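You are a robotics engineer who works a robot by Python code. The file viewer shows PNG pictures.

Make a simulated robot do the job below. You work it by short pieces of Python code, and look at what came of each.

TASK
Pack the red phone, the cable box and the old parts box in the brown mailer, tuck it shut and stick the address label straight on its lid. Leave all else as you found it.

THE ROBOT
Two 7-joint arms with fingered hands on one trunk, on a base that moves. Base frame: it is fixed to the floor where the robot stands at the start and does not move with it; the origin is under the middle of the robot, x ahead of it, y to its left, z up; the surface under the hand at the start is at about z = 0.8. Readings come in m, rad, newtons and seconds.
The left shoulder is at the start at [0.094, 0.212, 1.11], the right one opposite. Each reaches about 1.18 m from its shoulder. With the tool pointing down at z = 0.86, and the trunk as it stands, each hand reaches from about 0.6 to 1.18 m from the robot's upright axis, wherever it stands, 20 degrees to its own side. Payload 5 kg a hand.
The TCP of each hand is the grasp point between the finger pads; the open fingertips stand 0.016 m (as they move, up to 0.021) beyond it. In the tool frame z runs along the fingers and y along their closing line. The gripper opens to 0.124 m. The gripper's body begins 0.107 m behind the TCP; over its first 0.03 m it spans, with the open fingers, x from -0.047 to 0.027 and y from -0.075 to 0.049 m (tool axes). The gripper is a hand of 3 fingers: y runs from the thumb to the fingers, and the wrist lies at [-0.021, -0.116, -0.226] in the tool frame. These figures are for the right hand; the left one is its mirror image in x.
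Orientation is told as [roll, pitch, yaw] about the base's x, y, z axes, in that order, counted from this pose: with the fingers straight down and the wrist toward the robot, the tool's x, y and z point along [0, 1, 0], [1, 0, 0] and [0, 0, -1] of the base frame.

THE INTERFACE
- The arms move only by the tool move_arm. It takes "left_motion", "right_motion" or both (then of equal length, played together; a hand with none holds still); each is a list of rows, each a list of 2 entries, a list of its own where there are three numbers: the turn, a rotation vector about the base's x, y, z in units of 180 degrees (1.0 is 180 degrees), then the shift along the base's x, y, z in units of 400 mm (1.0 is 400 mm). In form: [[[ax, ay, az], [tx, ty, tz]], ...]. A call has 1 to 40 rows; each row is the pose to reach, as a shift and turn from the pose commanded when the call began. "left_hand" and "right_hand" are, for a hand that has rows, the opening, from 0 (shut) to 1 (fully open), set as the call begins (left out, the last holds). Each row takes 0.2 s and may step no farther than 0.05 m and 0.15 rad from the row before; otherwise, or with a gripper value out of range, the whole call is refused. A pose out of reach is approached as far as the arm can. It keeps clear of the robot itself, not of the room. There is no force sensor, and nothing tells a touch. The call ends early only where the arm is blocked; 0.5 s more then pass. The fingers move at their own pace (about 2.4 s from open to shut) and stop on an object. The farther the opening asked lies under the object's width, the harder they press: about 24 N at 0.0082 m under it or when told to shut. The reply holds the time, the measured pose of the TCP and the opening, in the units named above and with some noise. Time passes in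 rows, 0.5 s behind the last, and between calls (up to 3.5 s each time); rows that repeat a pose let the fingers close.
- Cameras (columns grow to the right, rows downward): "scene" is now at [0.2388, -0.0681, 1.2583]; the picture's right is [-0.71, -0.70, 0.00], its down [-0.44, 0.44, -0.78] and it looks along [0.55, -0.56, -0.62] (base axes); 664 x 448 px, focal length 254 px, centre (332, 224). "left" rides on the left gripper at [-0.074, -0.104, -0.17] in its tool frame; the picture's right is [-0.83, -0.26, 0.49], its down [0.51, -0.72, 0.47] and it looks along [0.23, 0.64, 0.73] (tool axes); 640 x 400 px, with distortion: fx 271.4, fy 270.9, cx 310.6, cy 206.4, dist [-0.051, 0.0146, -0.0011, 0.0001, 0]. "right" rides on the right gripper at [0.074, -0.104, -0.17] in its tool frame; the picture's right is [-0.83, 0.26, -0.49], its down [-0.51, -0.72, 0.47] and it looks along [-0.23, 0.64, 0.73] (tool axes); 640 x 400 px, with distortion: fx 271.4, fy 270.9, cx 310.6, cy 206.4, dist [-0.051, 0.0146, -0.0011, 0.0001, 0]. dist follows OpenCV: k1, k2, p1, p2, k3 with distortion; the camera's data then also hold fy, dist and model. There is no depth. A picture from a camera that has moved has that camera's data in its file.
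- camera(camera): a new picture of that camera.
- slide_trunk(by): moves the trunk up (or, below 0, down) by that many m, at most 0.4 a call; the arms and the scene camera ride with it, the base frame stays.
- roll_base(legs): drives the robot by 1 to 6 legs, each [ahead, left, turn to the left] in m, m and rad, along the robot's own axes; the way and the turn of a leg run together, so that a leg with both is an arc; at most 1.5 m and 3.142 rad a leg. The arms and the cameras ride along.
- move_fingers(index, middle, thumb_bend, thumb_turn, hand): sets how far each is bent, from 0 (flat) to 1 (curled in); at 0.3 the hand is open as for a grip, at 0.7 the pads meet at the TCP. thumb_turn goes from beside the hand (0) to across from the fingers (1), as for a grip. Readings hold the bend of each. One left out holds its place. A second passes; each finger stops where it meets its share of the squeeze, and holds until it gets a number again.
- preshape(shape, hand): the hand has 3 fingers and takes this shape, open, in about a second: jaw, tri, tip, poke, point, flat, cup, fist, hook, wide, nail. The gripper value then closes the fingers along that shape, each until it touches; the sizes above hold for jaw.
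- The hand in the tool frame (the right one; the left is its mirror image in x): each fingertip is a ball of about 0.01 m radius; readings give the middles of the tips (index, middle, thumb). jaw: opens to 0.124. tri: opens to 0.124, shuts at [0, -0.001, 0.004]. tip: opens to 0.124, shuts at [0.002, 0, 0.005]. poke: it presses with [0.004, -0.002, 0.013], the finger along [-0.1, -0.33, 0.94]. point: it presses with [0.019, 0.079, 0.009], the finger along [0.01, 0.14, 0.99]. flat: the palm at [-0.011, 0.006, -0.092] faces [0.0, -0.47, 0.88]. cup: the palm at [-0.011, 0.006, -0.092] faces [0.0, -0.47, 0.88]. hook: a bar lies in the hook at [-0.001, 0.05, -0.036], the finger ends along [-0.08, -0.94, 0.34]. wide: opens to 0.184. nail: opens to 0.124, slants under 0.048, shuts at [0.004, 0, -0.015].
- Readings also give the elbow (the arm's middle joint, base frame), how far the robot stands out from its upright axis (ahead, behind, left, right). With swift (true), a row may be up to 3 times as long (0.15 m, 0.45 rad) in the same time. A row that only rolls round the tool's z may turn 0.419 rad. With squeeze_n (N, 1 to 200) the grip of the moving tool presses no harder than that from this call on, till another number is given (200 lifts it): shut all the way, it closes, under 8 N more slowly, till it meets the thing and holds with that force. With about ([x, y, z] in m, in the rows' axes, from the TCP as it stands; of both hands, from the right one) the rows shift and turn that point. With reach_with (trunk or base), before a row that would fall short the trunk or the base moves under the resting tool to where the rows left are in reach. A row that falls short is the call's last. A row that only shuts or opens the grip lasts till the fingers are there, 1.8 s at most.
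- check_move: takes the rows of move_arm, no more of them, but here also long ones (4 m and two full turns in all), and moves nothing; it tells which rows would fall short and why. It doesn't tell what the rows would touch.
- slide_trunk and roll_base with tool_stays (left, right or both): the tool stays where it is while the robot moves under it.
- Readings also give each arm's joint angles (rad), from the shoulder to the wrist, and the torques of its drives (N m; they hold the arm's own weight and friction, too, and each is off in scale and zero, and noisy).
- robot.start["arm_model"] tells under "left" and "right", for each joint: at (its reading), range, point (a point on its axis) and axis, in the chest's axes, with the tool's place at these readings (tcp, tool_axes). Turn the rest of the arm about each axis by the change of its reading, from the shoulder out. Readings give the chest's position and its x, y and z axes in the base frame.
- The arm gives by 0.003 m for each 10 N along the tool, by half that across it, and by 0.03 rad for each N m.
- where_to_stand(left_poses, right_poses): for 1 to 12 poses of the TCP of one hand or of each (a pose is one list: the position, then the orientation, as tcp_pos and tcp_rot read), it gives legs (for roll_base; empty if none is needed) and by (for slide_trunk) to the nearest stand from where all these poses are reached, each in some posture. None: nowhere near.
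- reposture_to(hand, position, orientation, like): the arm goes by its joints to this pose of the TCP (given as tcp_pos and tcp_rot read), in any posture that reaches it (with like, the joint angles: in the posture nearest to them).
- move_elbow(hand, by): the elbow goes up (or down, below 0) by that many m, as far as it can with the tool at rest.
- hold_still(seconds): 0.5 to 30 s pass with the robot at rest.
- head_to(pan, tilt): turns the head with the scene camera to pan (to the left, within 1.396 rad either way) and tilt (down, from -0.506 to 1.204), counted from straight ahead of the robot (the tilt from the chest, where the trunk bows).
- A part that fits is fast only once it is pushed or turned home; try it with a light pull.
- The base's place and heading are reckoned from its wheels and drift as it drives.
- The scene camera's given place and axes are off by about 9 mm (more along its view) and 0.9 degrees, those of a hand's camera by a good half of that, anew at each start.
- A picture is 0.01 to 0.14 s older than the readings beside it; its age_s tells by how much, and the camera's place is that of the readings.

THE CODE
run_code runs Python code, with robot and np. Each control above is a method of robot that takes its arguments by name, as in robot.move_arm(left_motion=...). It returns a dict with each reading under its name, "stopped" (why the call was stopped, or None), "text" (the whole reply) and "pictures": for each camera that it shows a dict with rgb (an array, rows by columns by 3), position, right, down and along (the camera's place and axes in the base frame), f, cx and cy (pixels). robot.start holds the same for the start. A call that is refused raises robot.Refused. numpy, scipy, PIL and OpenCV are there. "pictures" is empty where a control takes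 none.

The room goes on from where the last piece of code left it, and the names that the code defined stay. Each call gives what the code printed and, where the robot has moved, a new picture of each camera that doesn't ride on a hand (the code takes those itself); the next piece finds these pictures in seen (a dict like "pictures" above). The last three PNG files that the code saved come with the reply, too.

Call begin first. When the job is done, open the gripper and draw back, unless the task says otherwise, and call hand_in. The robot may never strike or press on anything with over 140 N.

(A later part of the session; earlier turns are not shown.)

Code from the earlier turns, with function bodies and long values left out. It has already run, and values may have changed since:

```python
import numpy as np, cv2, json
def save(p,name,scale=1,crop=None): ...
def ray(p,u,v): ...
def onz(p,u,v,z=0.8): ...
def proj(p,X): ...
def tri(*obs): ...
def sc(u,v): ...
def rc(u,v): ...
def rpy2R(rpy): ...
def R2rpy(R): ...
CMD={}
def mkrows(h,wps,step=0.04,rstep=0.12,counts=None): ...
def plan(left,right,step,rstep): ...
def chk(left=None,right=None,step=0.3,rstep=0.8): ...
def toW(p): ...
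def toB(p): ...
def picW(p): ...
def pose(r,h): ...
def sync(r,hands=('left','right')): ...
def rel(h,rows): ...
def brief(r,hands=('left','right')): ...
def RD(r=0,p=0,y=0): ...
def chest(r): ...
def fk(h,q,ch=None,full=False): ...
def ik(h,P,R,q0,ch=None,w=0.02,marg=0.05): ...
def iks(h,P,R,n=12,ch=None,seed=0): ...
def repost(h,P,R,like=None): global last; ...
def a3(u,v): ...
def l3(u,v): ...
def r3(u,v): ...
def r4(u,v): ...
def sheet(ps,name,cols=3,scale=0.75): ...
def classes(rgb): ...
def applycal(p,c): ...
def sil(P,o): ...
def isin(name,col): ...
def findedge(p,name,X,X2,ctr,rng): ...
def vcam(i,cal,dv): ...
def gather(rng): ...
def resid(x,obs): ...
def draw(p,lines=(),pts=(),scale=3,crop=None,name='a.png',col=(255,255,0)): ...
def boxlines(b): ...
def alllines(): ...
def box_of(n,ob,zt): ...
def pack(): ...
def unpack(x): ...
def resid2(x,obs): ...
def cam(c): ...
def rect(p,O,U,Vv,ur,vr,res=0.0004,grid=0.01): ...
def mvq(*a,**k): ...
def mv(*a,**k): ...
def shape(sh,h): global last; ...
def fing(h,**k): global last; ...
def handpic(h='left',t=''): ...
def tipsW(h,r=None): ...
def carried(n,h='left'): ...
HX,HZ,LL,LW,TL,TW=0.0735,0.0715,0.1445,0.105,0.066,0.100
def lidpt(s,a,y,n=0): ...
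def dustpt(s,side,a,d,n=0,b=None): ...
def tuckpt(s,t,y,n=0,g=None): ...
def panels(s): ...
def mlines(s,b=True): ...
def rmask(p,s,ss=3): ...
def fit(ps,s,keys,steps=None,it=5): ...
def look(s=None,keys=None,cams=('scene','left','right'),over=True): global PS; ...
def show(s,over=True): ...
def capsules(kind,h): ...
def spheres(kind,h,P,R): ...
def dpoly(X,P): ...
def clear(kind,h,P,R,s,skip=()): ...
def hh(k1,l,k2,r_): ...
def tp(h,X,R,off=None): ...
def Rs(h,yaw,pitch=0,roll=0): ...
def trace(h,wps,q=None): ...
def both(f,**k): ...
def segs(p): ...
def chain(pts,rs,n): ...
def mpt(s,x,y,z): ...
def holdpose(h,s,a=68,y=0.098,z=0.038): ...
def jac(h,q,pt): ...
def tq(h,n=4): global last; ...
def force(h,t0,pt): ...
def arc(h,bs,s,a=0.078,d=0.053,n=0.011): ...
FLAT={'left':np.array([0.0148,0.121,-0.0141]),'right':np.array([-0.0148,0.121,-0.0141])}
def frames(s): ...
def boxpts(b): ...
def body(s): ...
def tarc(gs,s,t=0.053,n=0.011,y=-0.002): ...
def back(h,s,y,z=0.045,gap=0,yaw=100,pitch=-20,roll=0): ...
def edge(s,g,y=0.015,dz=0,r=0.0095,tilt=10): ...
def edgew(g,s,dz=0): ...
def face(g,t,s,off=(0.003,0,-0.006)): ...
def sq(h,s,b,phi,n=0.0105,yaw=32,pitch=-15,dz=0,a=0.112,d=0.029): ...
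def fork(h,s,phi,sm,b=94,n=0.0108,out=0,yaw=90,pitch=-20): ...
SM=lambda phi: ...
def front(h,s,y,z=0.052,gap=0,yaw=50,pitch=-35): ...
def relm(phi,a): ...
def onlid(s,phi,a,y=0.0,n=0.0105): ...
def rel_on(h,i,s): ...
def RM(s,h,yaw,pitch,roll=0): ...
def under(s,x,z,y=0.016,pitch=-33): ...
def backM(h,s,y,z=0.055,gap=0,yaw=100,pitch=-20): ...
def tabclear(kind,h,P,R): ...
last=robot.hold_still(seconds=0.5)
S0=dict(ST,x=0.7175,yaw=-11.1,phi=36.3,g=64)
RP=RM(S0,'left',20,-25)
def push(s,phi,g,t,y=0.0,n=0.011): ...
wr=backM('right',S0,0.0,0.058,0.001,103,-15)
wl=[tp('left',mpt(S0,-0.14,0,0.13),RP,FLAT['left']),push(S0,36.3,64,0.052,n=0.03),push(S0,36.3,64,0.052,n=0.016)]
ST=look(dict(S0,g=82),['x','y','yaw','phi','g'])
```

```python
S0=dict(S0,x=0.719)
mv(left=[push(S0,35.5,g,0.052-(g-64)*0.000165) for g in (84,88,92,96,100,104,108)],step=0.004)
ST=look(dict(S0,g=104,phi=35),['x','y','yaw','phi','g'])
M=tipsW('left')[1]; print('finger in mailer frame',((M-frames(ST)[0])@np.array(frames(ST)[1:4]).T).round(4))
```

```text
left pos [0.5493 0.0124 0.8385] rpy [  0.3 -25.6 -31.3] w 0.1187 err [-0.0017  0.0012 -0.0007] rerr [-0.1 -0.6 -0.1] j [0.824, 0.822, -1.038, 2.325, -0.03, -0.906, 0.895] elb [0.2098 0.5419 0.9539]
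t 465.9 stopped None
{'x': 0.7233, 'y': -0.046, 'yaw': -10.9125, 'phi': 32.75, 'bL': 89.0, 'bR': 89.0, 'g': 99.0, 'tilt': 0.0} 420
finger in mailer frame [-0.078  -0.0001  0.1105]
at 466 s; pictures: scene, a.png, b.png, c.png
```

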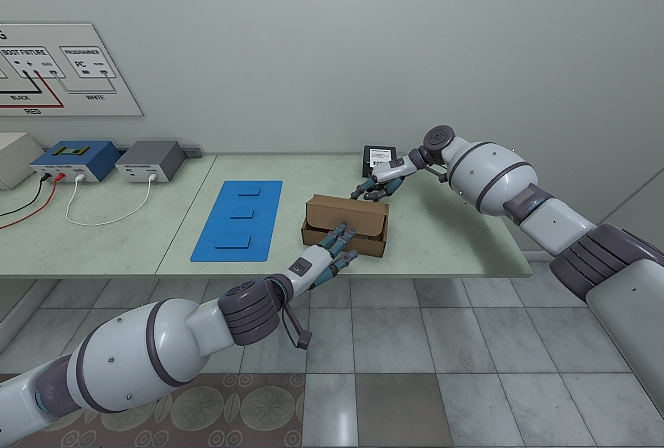

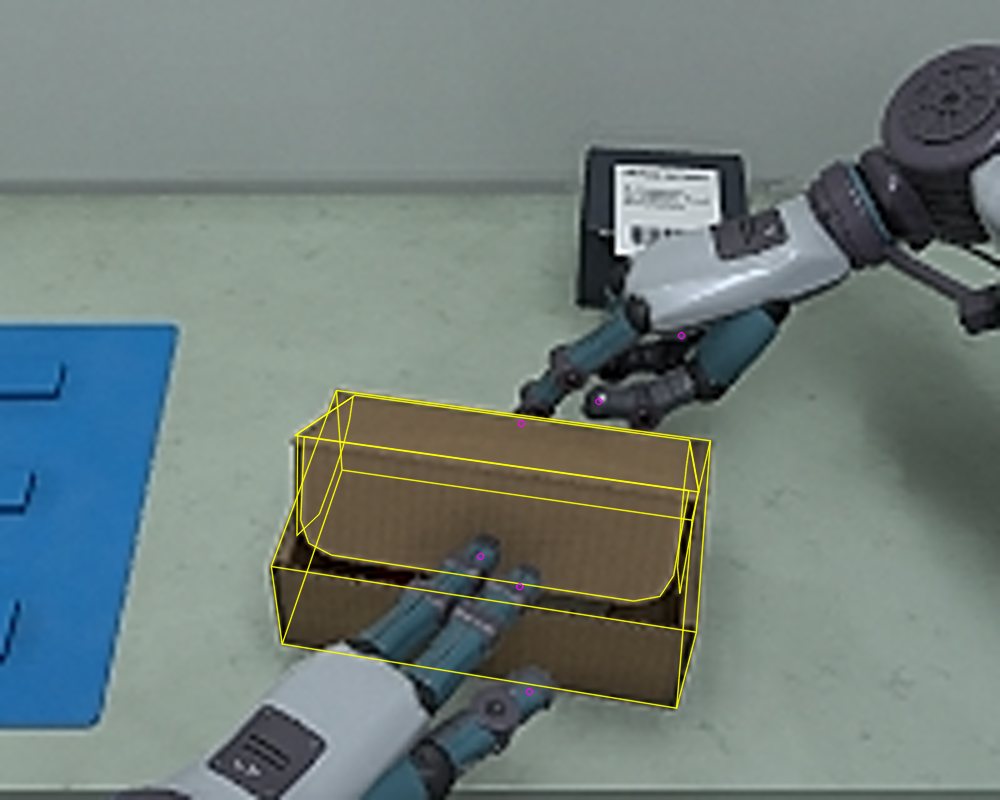

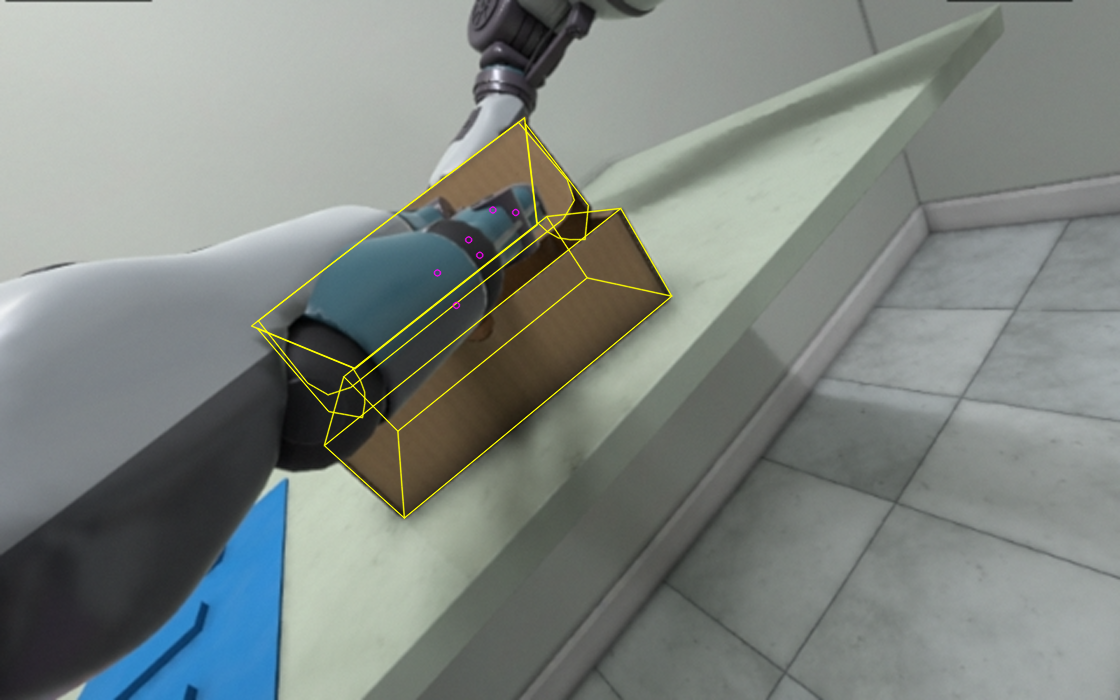

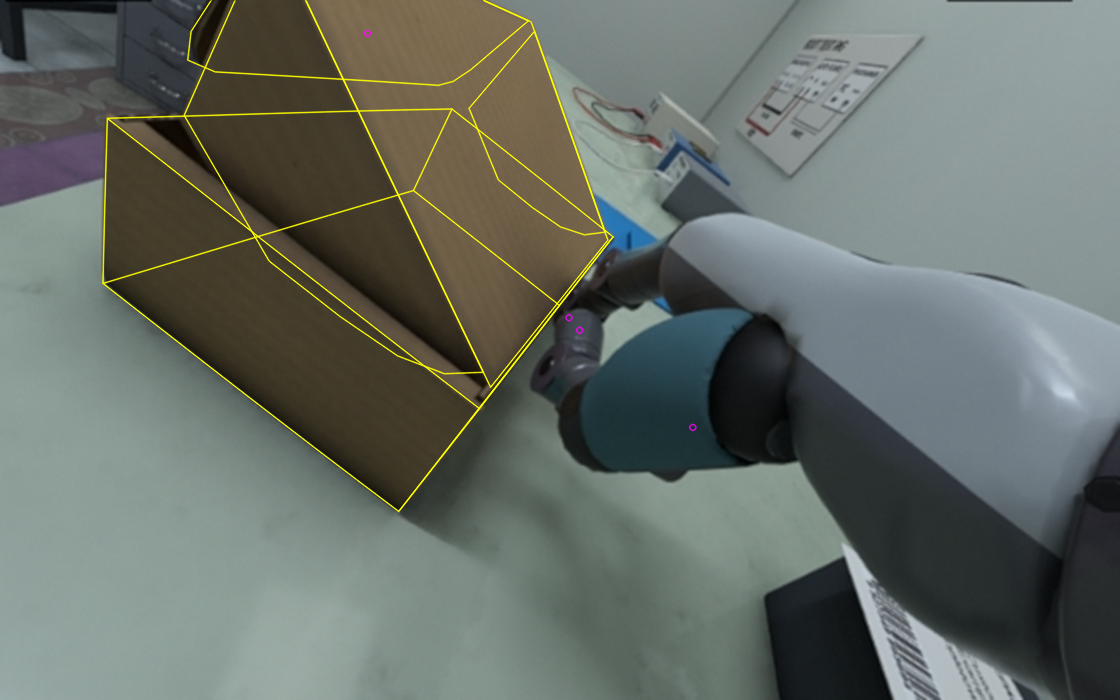

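```python
def tstate(s):
    C,ex,ey,ez,H,es,en=frames(s); B=np.array([ex,ey,ez]); out=[]
    for i in (0,1):
        M=tipsW('left')[i]; d=M-(H+LL*es); a,b=d@es,-(d@en); r_=np.hypot(a,b)
        g=np.degrees(np.arctan2(b,a)+np.arcsin(0.011/r_)); out.append(g)
        print('finger',i,(B@(M-C)).round(4),'t %.4f g>=%.1f'%(np.sqrt(r_**2-0.011**2),g))
    g=max(out); tip=tuckpt(s,0.066,0,0,g); print('tip',(B@(tip-C)).round(4),'dist hinge %.4f'%np.linalg.norm(tip-H), 'bend',last['left_bend'],last['left_fingertips'][1])
tstate(ST)
def nudge(h,dx,dz,dy=0,s=None,**k):
    C,ex,ey,ez,*_=frames(s or ST); P,R=CMD[h]; return mv(**{h:(P+dx*ex+dy*ey+dz*ez,R)},**k)
nudge('left',0.007,0,step=0.002)
ST=look(dict(ST,g=105),['x','y','yaw','phi','g']); tstate(ST)
```

```text
finger 0 [-0.0995 -0.0236  0.1167] t 0.0601 g>=75.8
finger 1 [-0.078  -0.0001  0.1105] t 0.0481 g>=98.1
tip [-0.0755  0.      0.0897] dist hinge 0.1501 bend [0.01, 0.01, 0.7, 0.0] [0.0133, 0.1265, -0.0193]
left pos [0.5569 0.0101 0.8391] rpy [  0.3 -25.9 -31.3] w 0.1187 err [-0.0011  0.0002 -0.0001] rerr [-0.2 -0.9 -0.1] j [0.827, 0.815, -1.035, 2.313, -0.03, -0.897, 0.894] elb [0.2175 0.5338 0.9543]
t 467.7 stopped None
{'x': 0.7225, 'y': -0.0462, 'yaw': -11.1937, 'phi': 36.0, 'bL': 89.0, 'bR': 89.0, 'g': 105.0, 'tilt': 0.0} 562
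finger 0 [-0.0913 -0.0243  0.1178] t 0.0605 g>=85.2
finger 1 [-0.0681  0.0001  0.117 ] t 0.0452 g>=107.6
tip [-0.0643  0.      0.0938] dist hinge 0.1396 bend [0.01, 0.0, 0.7, 0.0] [0.0147, 0.1301, -0.0234]
at 468 s; pictures: scene, a.png, b.png, c.png
```

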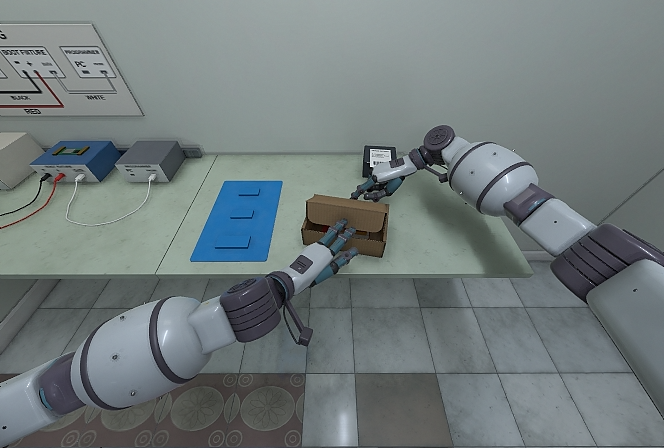

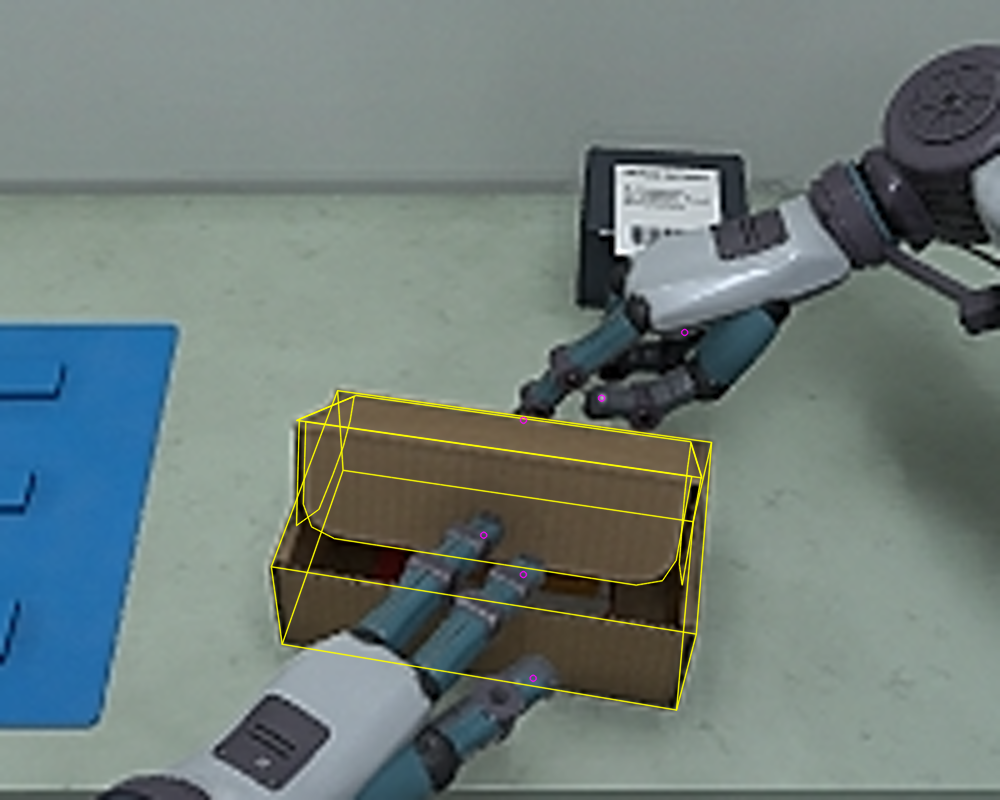

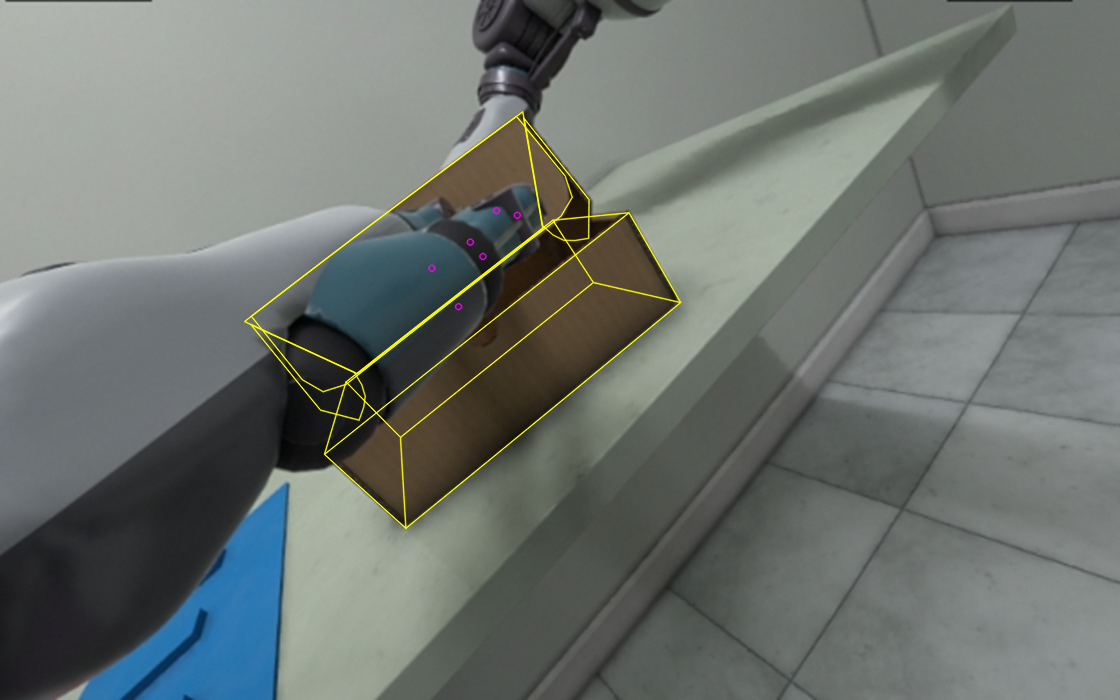

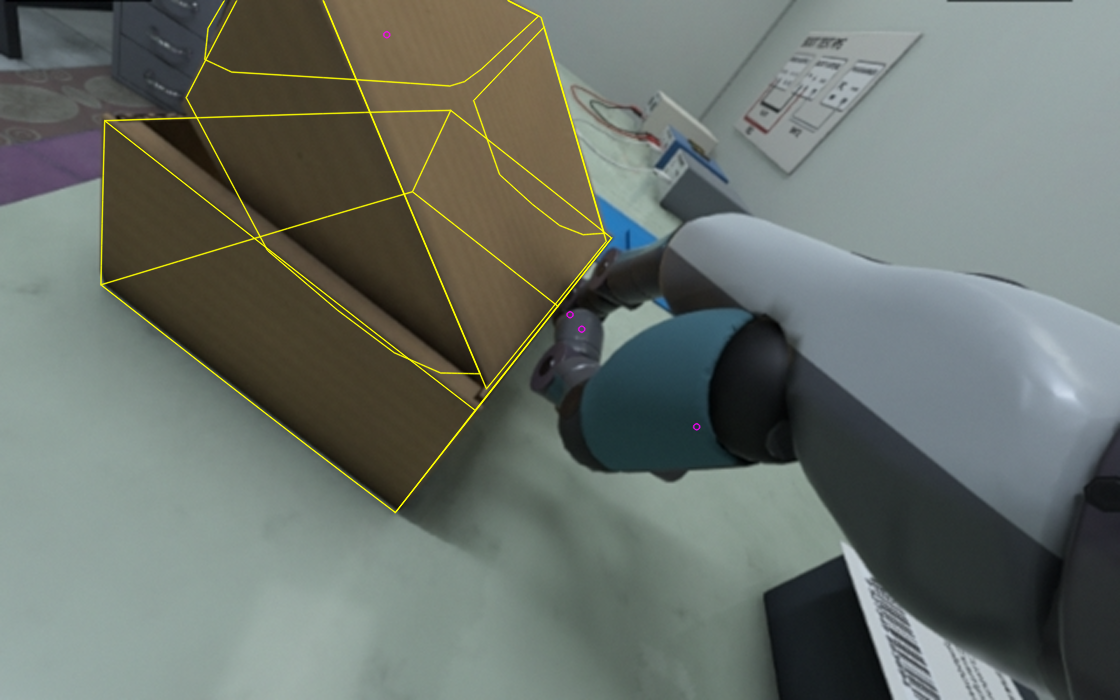

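```python
def arc(h,s,da,dr=0,n=6,i=1,**k):
    C,ex,ey,ez,H,es,en=frames(s); M=tipsW(h)[i]; d=M-H; a,b=-(d@ex),d@ez; r0=np.hypot(a,b); a0=np.arctan2(b,a); P,R=CMD[h]; W_=[]
    for f in np.linspace(0,1,n+1)[1:]:
        r1=r0+dr*f; a1=a0+np.radians(da)*f; W_.append((P+(-r1*np.cos(a1)+a)*ex+(r1*np.sin(a1)-b)*ez,R))
    return mv(**{h:W_},**k)
arc('left',ST,-7,-0.0005,n=7)
ST=look(dict(ST,phi=29,g=106),['x','y','yaw','phi','g']); tstate(ST)
```

```text
left pos [0.5525 0.0108 0.8217] rpy [  0.3 -25.8 -31.3] w 0.1187 err [-0.0015  0.0002  0.0002] rerr [-0.2 -0.8 -0.1] j [0.81, 0.817, -1.052, 2.292, -0.066, -0.869, 0.915] elb [0.2085 0.5349 0.9505]
t 469.5 stopped None
{'x': 0.7223, 'y': -0.0462, 'yaw': -10.725, 'phi': 28.5, 'bL': 89.0, 'bR': 89.0, 'g': 103.5, 'tilt': 0.0} 492
finger 0 [-0.0955 -0.0236  0.1002] t 0.0571 g>=83.2
finger 1 [-0.0713  0.0011  0.1005] t 0.0423 g>=109.1
tip [-0.0643  0.      0.0753] dist hinge 0.1379 bend [0.01, 0.0, 0.7, 0.0] [0.0155, 0.1311, -0.0241]
at 470 s; pictures: scene, a.png, b.png, c.png
```

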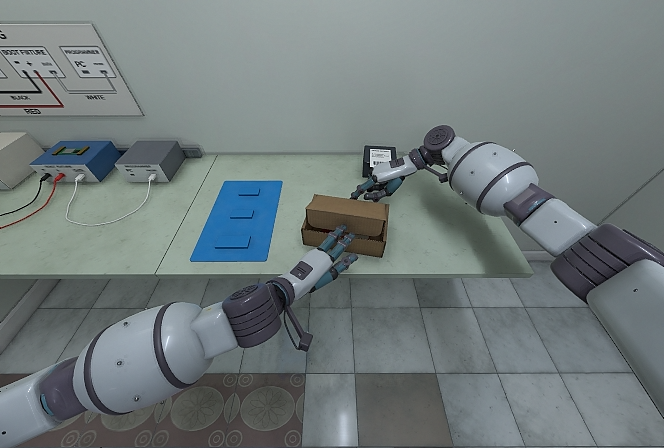

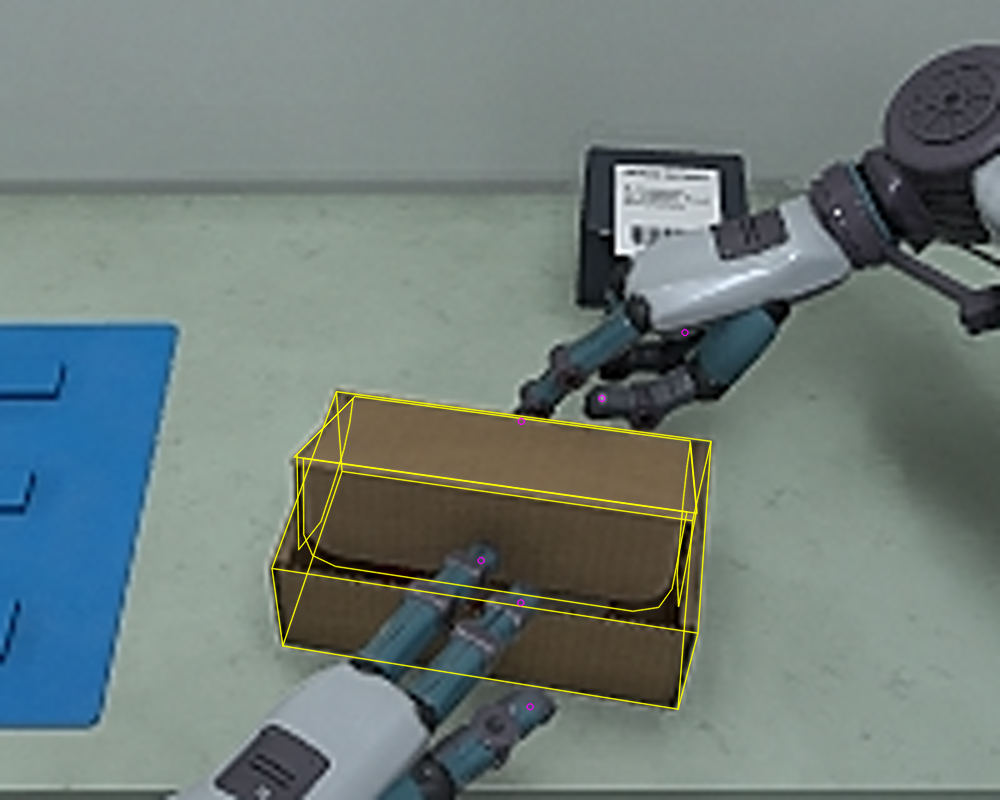

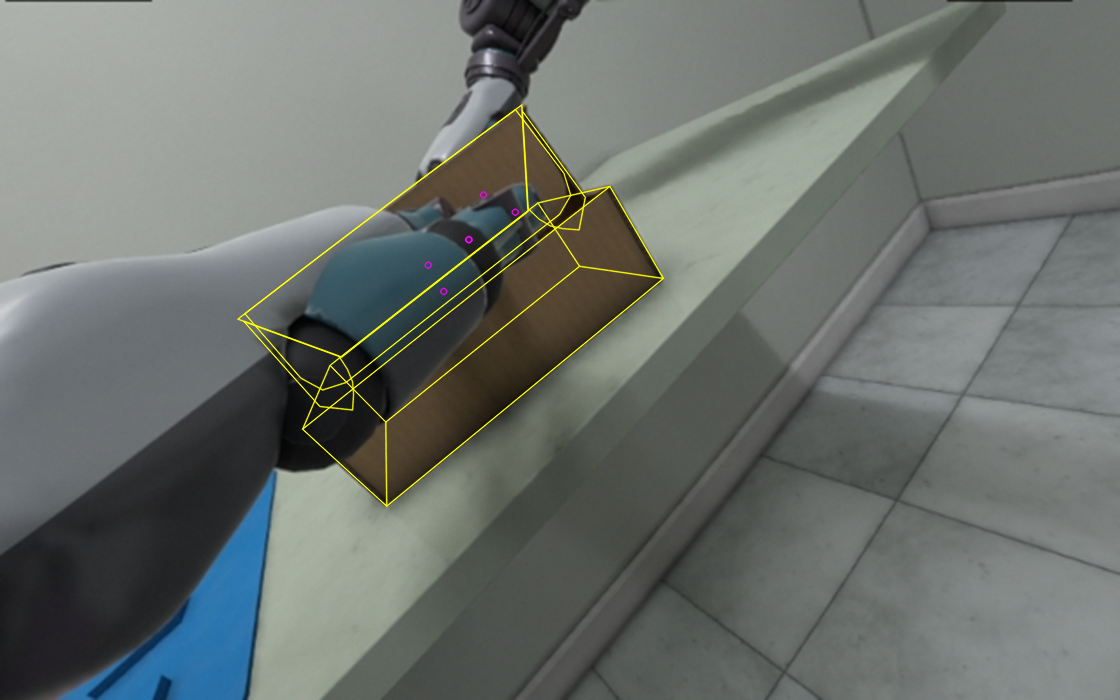

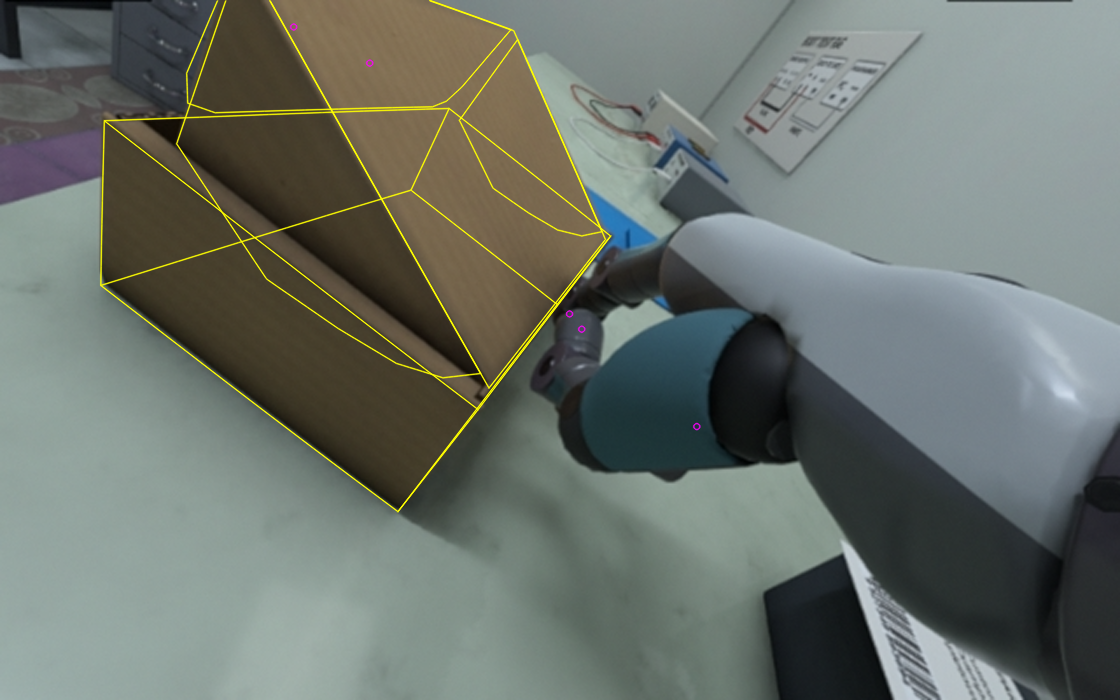

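```python
arc('left',ST,-6.4,0.0005,n=7)
ST=look(dict(ST,phi=22,g=107),['x','y','yaw','phi']); tstate(ST)
```

```text
left pos [0.5521 0.0104 0.8049] rpy [  0.2 -25.5 -31.2] w 0.1187 err [ 0.0009 -0.0007 -0.0003] rerr [-0.1 -0.5  0. ] j [0.785, 0.812, -1.052, 2.269, -0.093, -0.846, 0.92] elb [0.2026 0.5346 0.9417]
t 471.4 stopped None
{'x': 0.722, 'y': -0.046, 'yaw': -11.2875, 'phi': 23.0, 'bL': 89.0, 'bR': 89.0, 'g': 107.0, 'tilt': 0.0} 645
finger 0 [-0.0948 -0.0252  0.083 ] t 0.0561 g>=86.0
finger 1 [-0.0716 -0.001   0.0815] t 0.0467 g>=111.6
tip [-0.0611  0.      0.062 ] dist hinge 0.1349 bend [0.01, 0.0, 0.7, 0.0] [0.0145, 0.13, -0.0228]
at 471 s; pictures: scene, a.png, b.png, c.png
```

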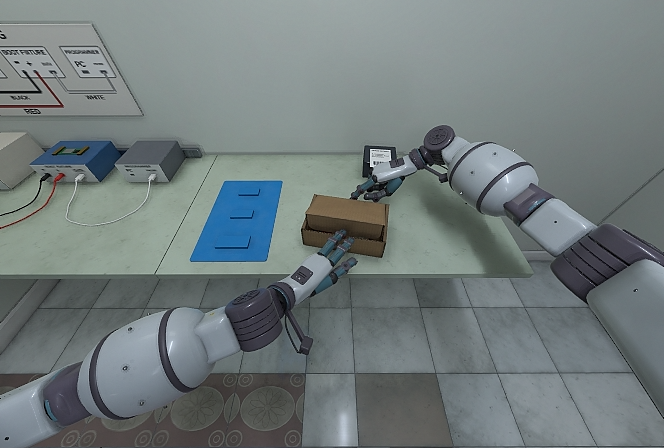

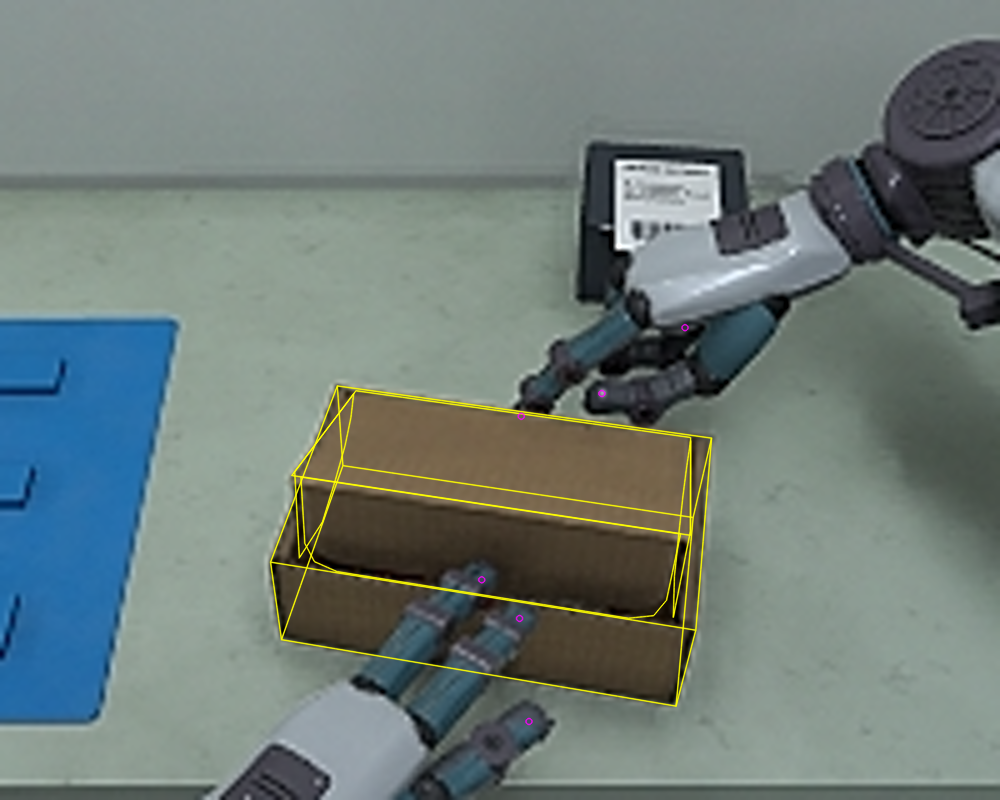

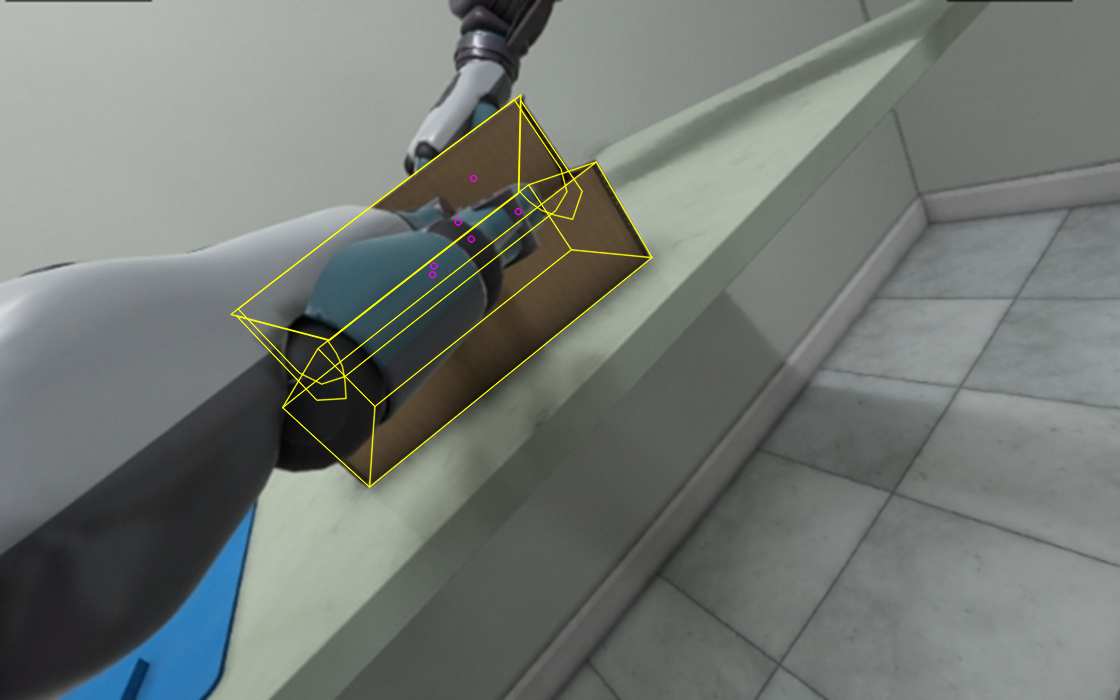

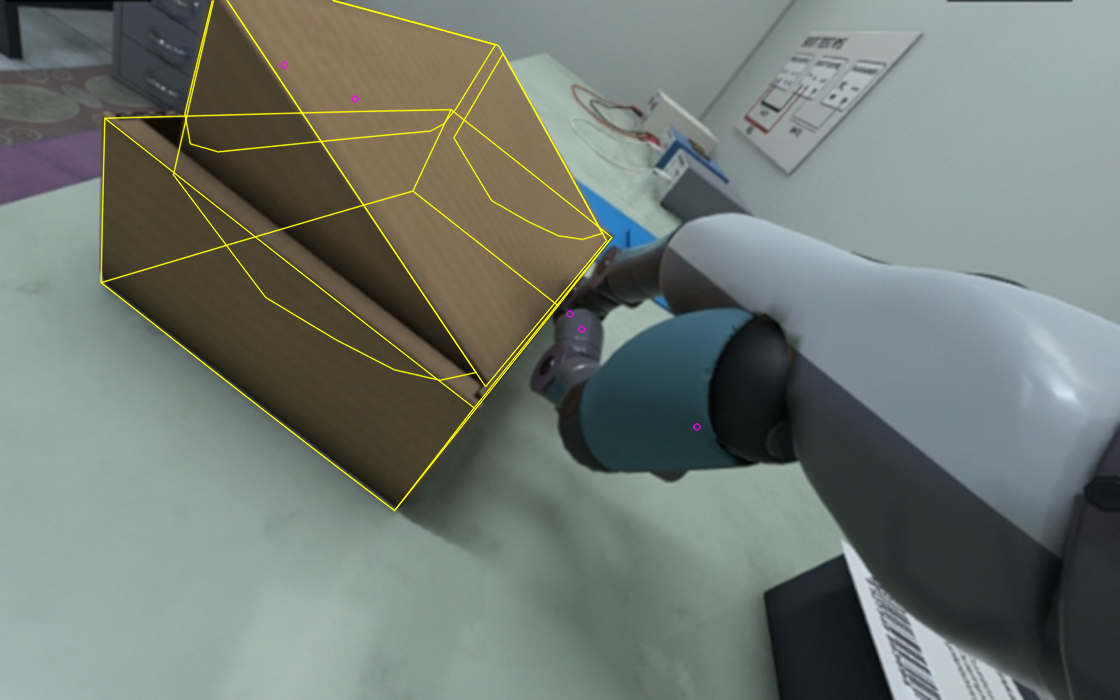

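```python
nudge('left',-0.016,0.0015,step=0.002)
nudge('left',-0.03,0.02,step=0.01)
ST=look(dict(ST,phi=22,g=101),['x','y','yaw','phi'],over=False)
```

```text
left pos [0.5354 0.0141 0.8055] rpy [  0.  -24.9 -31. ] w 0.1187 err [-0.0002 -0.0002 -0.0012] rerr [0.1 0.1 0.1] j [0.763, 0.822, -1.049, 2.299, -0.099, -0.866, 0.922] elb [0.1913 0.5386 0.9423]
t 473.7 stopped None
left pos [0.5056 0.0202 0.8256] rpy [  0.  -24.9 -31. ] w 0.1187 err [-0.0006  0.     -0.0011] rerr [0.1 0.1 0.1] j [0.738, 0.862, -1.054, 2.386, -0.124, -0.913, 0.941] elb [0.1825 0.5512 0.9547]
t 474.9 stopped None
{'x': 0.7195, 'y': -0.045, 'yaw': -11.0062, 'phi': 23.5, 'bL': 89.0, 'bR': 89.0, 'g': 101.0, 'tilt': 0.0} 398
at 475 s; pictures: scene, a.png, b.png, c.png
```

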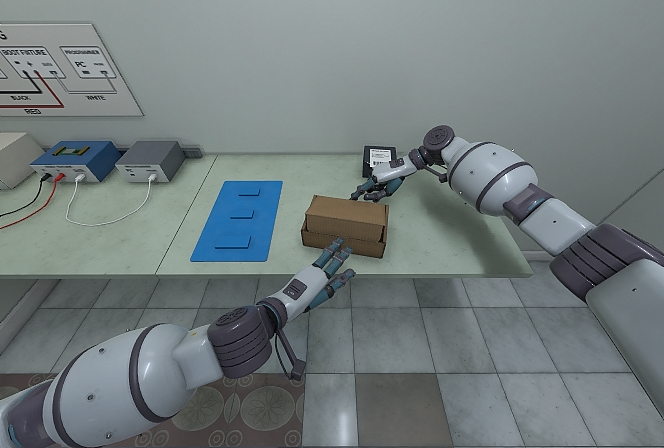

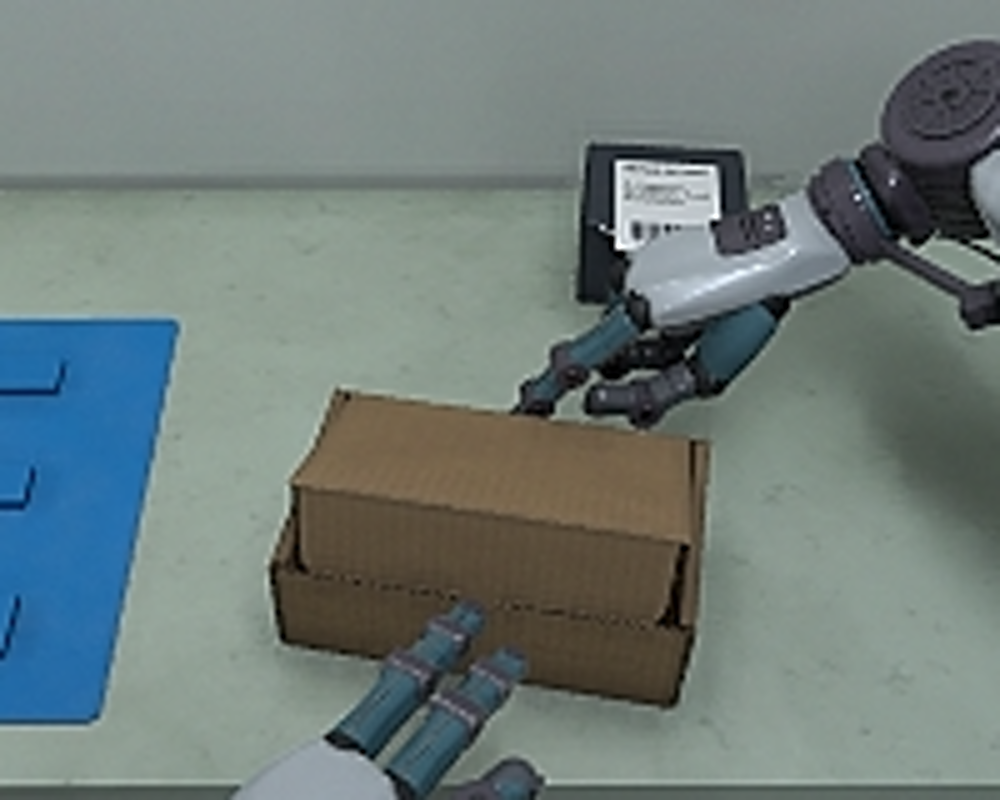

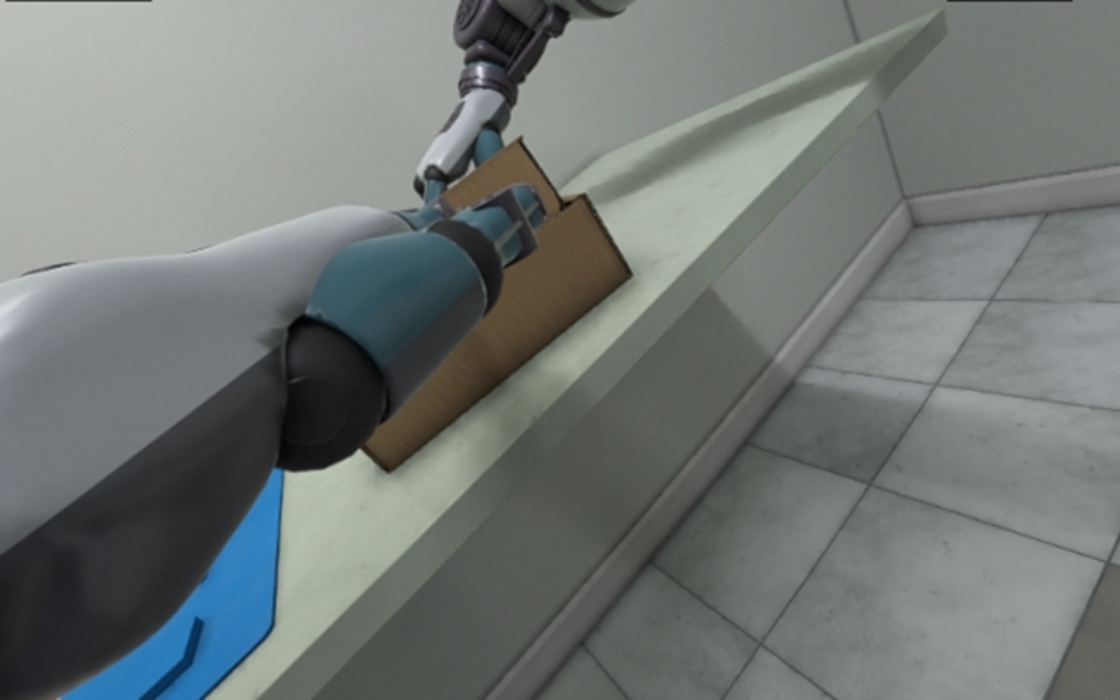

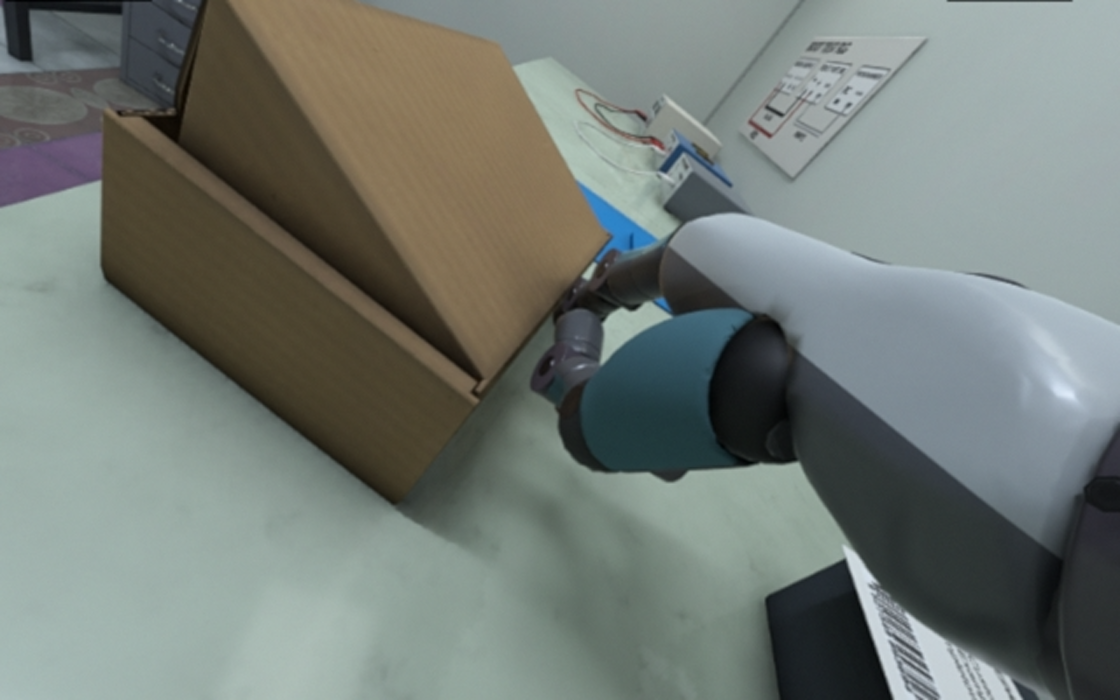

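```python
S0=dict(ST)
RR=RM(S0,'right',95,-5)
def onlidR(s,phi,a,y=0.0,n=0.0105,R=None): return tp('right',lidpt(dict(s,phi=phi),a,y,n),RR if R is None else R)
w=[backM('right',S0,0.0,0.058,0.012,103,-15),backM('right',S0,0.0,0.17,0.012,100,-10),onlidR(S0,23.5,0.125,n=0.05),onlidR(S0,23.5,0.125,n=0.018)]
for a in w: print(clear('point','right',*a,S0),hh('flat',CMD['left'],'point',a))
trace('right',w+[onlidR(S0,0,0.125)])
print(hh('flat',CMD['left'],'point',onlidR(S0,0,0.125)),clear('point','right',*onlidR(S0,0,0.125),dict(S0,phi=0,g=90)))
```

```text
{'lid': (13, 'idx1'), 'wB': (11, 'idx2')} (195, 'mid2', 'idx1')
{} (202, 'mid2', 'idx2')
{} (94, 'mid2', 'idx2')
{'lid': (7, 'idx2'), 'T': (15, 'idx2')} (68, 'mid2', 'idx2')
right [ 1.45  0.54 -1.02  1.02  1.94 -1.29 -1.4 ] marg 0.72 0.0 0.0
right [ 1.57  0.63 -1.04  1.22  1.88 -1.31 -1.13] marg 0.7 0.0 0.0
right [ 1.5   0.82 -1.07  1.71  1.73 -1.16 -0.74] marg 0.8 0.0 0.0
right [ 1.46  0.83 -1.09  1.73  1.71 -1.12 -0.75] marg 0.78 0.0 0.0
right [ 1.38  0.84 -1.11  1.75  1.67 -1.05 -0.78] marg 0.77 0.0 0.0
(44, 'mid2', 'idx1') {'lid': (0, 'idx2'), 'T': (11, 'idx2'), 'wF': (14, 'idx2')}
at 475 s; pictures: none, as the robot has not moved
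```

```python
mv(right=w[:3],step=0.03); mv(right=w[3],step=0.01)
t0=tq('right',3)
mv(right=[onlidR(S0,ph,0.125) for ph in np.arange(24,7,-2.0)],step=0.006)
F=force('right',t0,tipsW('right')[0])
ST=look(dict(S0,phi=8,g=95),['x','y','yaw','phi'],over=False); print(rel_on('right',0,ST))
```

```text
right pos [ 0.7094 -0.1199  0.9605] rpy [ 0.1 -5.  84. ] w 0.0 err [-0.0001  0.0002  0.0001] rerr [-0.   0.1  0. ] j [1.524, 0.831, -1.096, 1.716, 1.744, -1.15, -0.744] elb [ 0.3859 -0.5461  1.1219]
t 477.6 stopped None
right pos [ 0.6966 -0.1188  0.9311] rpy [-0.1 -5.  84. ] w 0.0 err [-0.0003 -0.0011  0.    ] rerr [-0.  -0.1 -0. ] j [1.477, 0.84, -1.103, 1.737, 1.717, -1.114, -0.749] elb [ 0.3745 -0.5467  1.1084]
t 478.8 stopped None
right pos [ 0.6832 -0.115   0.8933] rpy [ 0.  -5.2 84. ] w 0.1188 err [ 0.0009 -0.0001  0.0008] rerr [ 0.2 -0.   0. ] j [1.426, 0.848, -1.129, 1.752, 1.691, -1.056, -0.764] elb [ 0.3633 -0.5504  1.0982]
t 482.6 stopped None
dtau [-1.7  0.6 -1.4  0.7 -0.2 -0.2 -0.1] F [ 0.1  0.5 -3.1]
{'x': 0.7203, 'y': -0.045, 'yaw': -11.1937, 'phi': 9.0, 'bL': 89.0, 'bR': 89.0, 'g': 95.0, 'tilt': 0.0} 192
[ 0.1243 -0.0011  0.0092]
at 485 s; pictures: scene, a.png, b.png, c.png
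```

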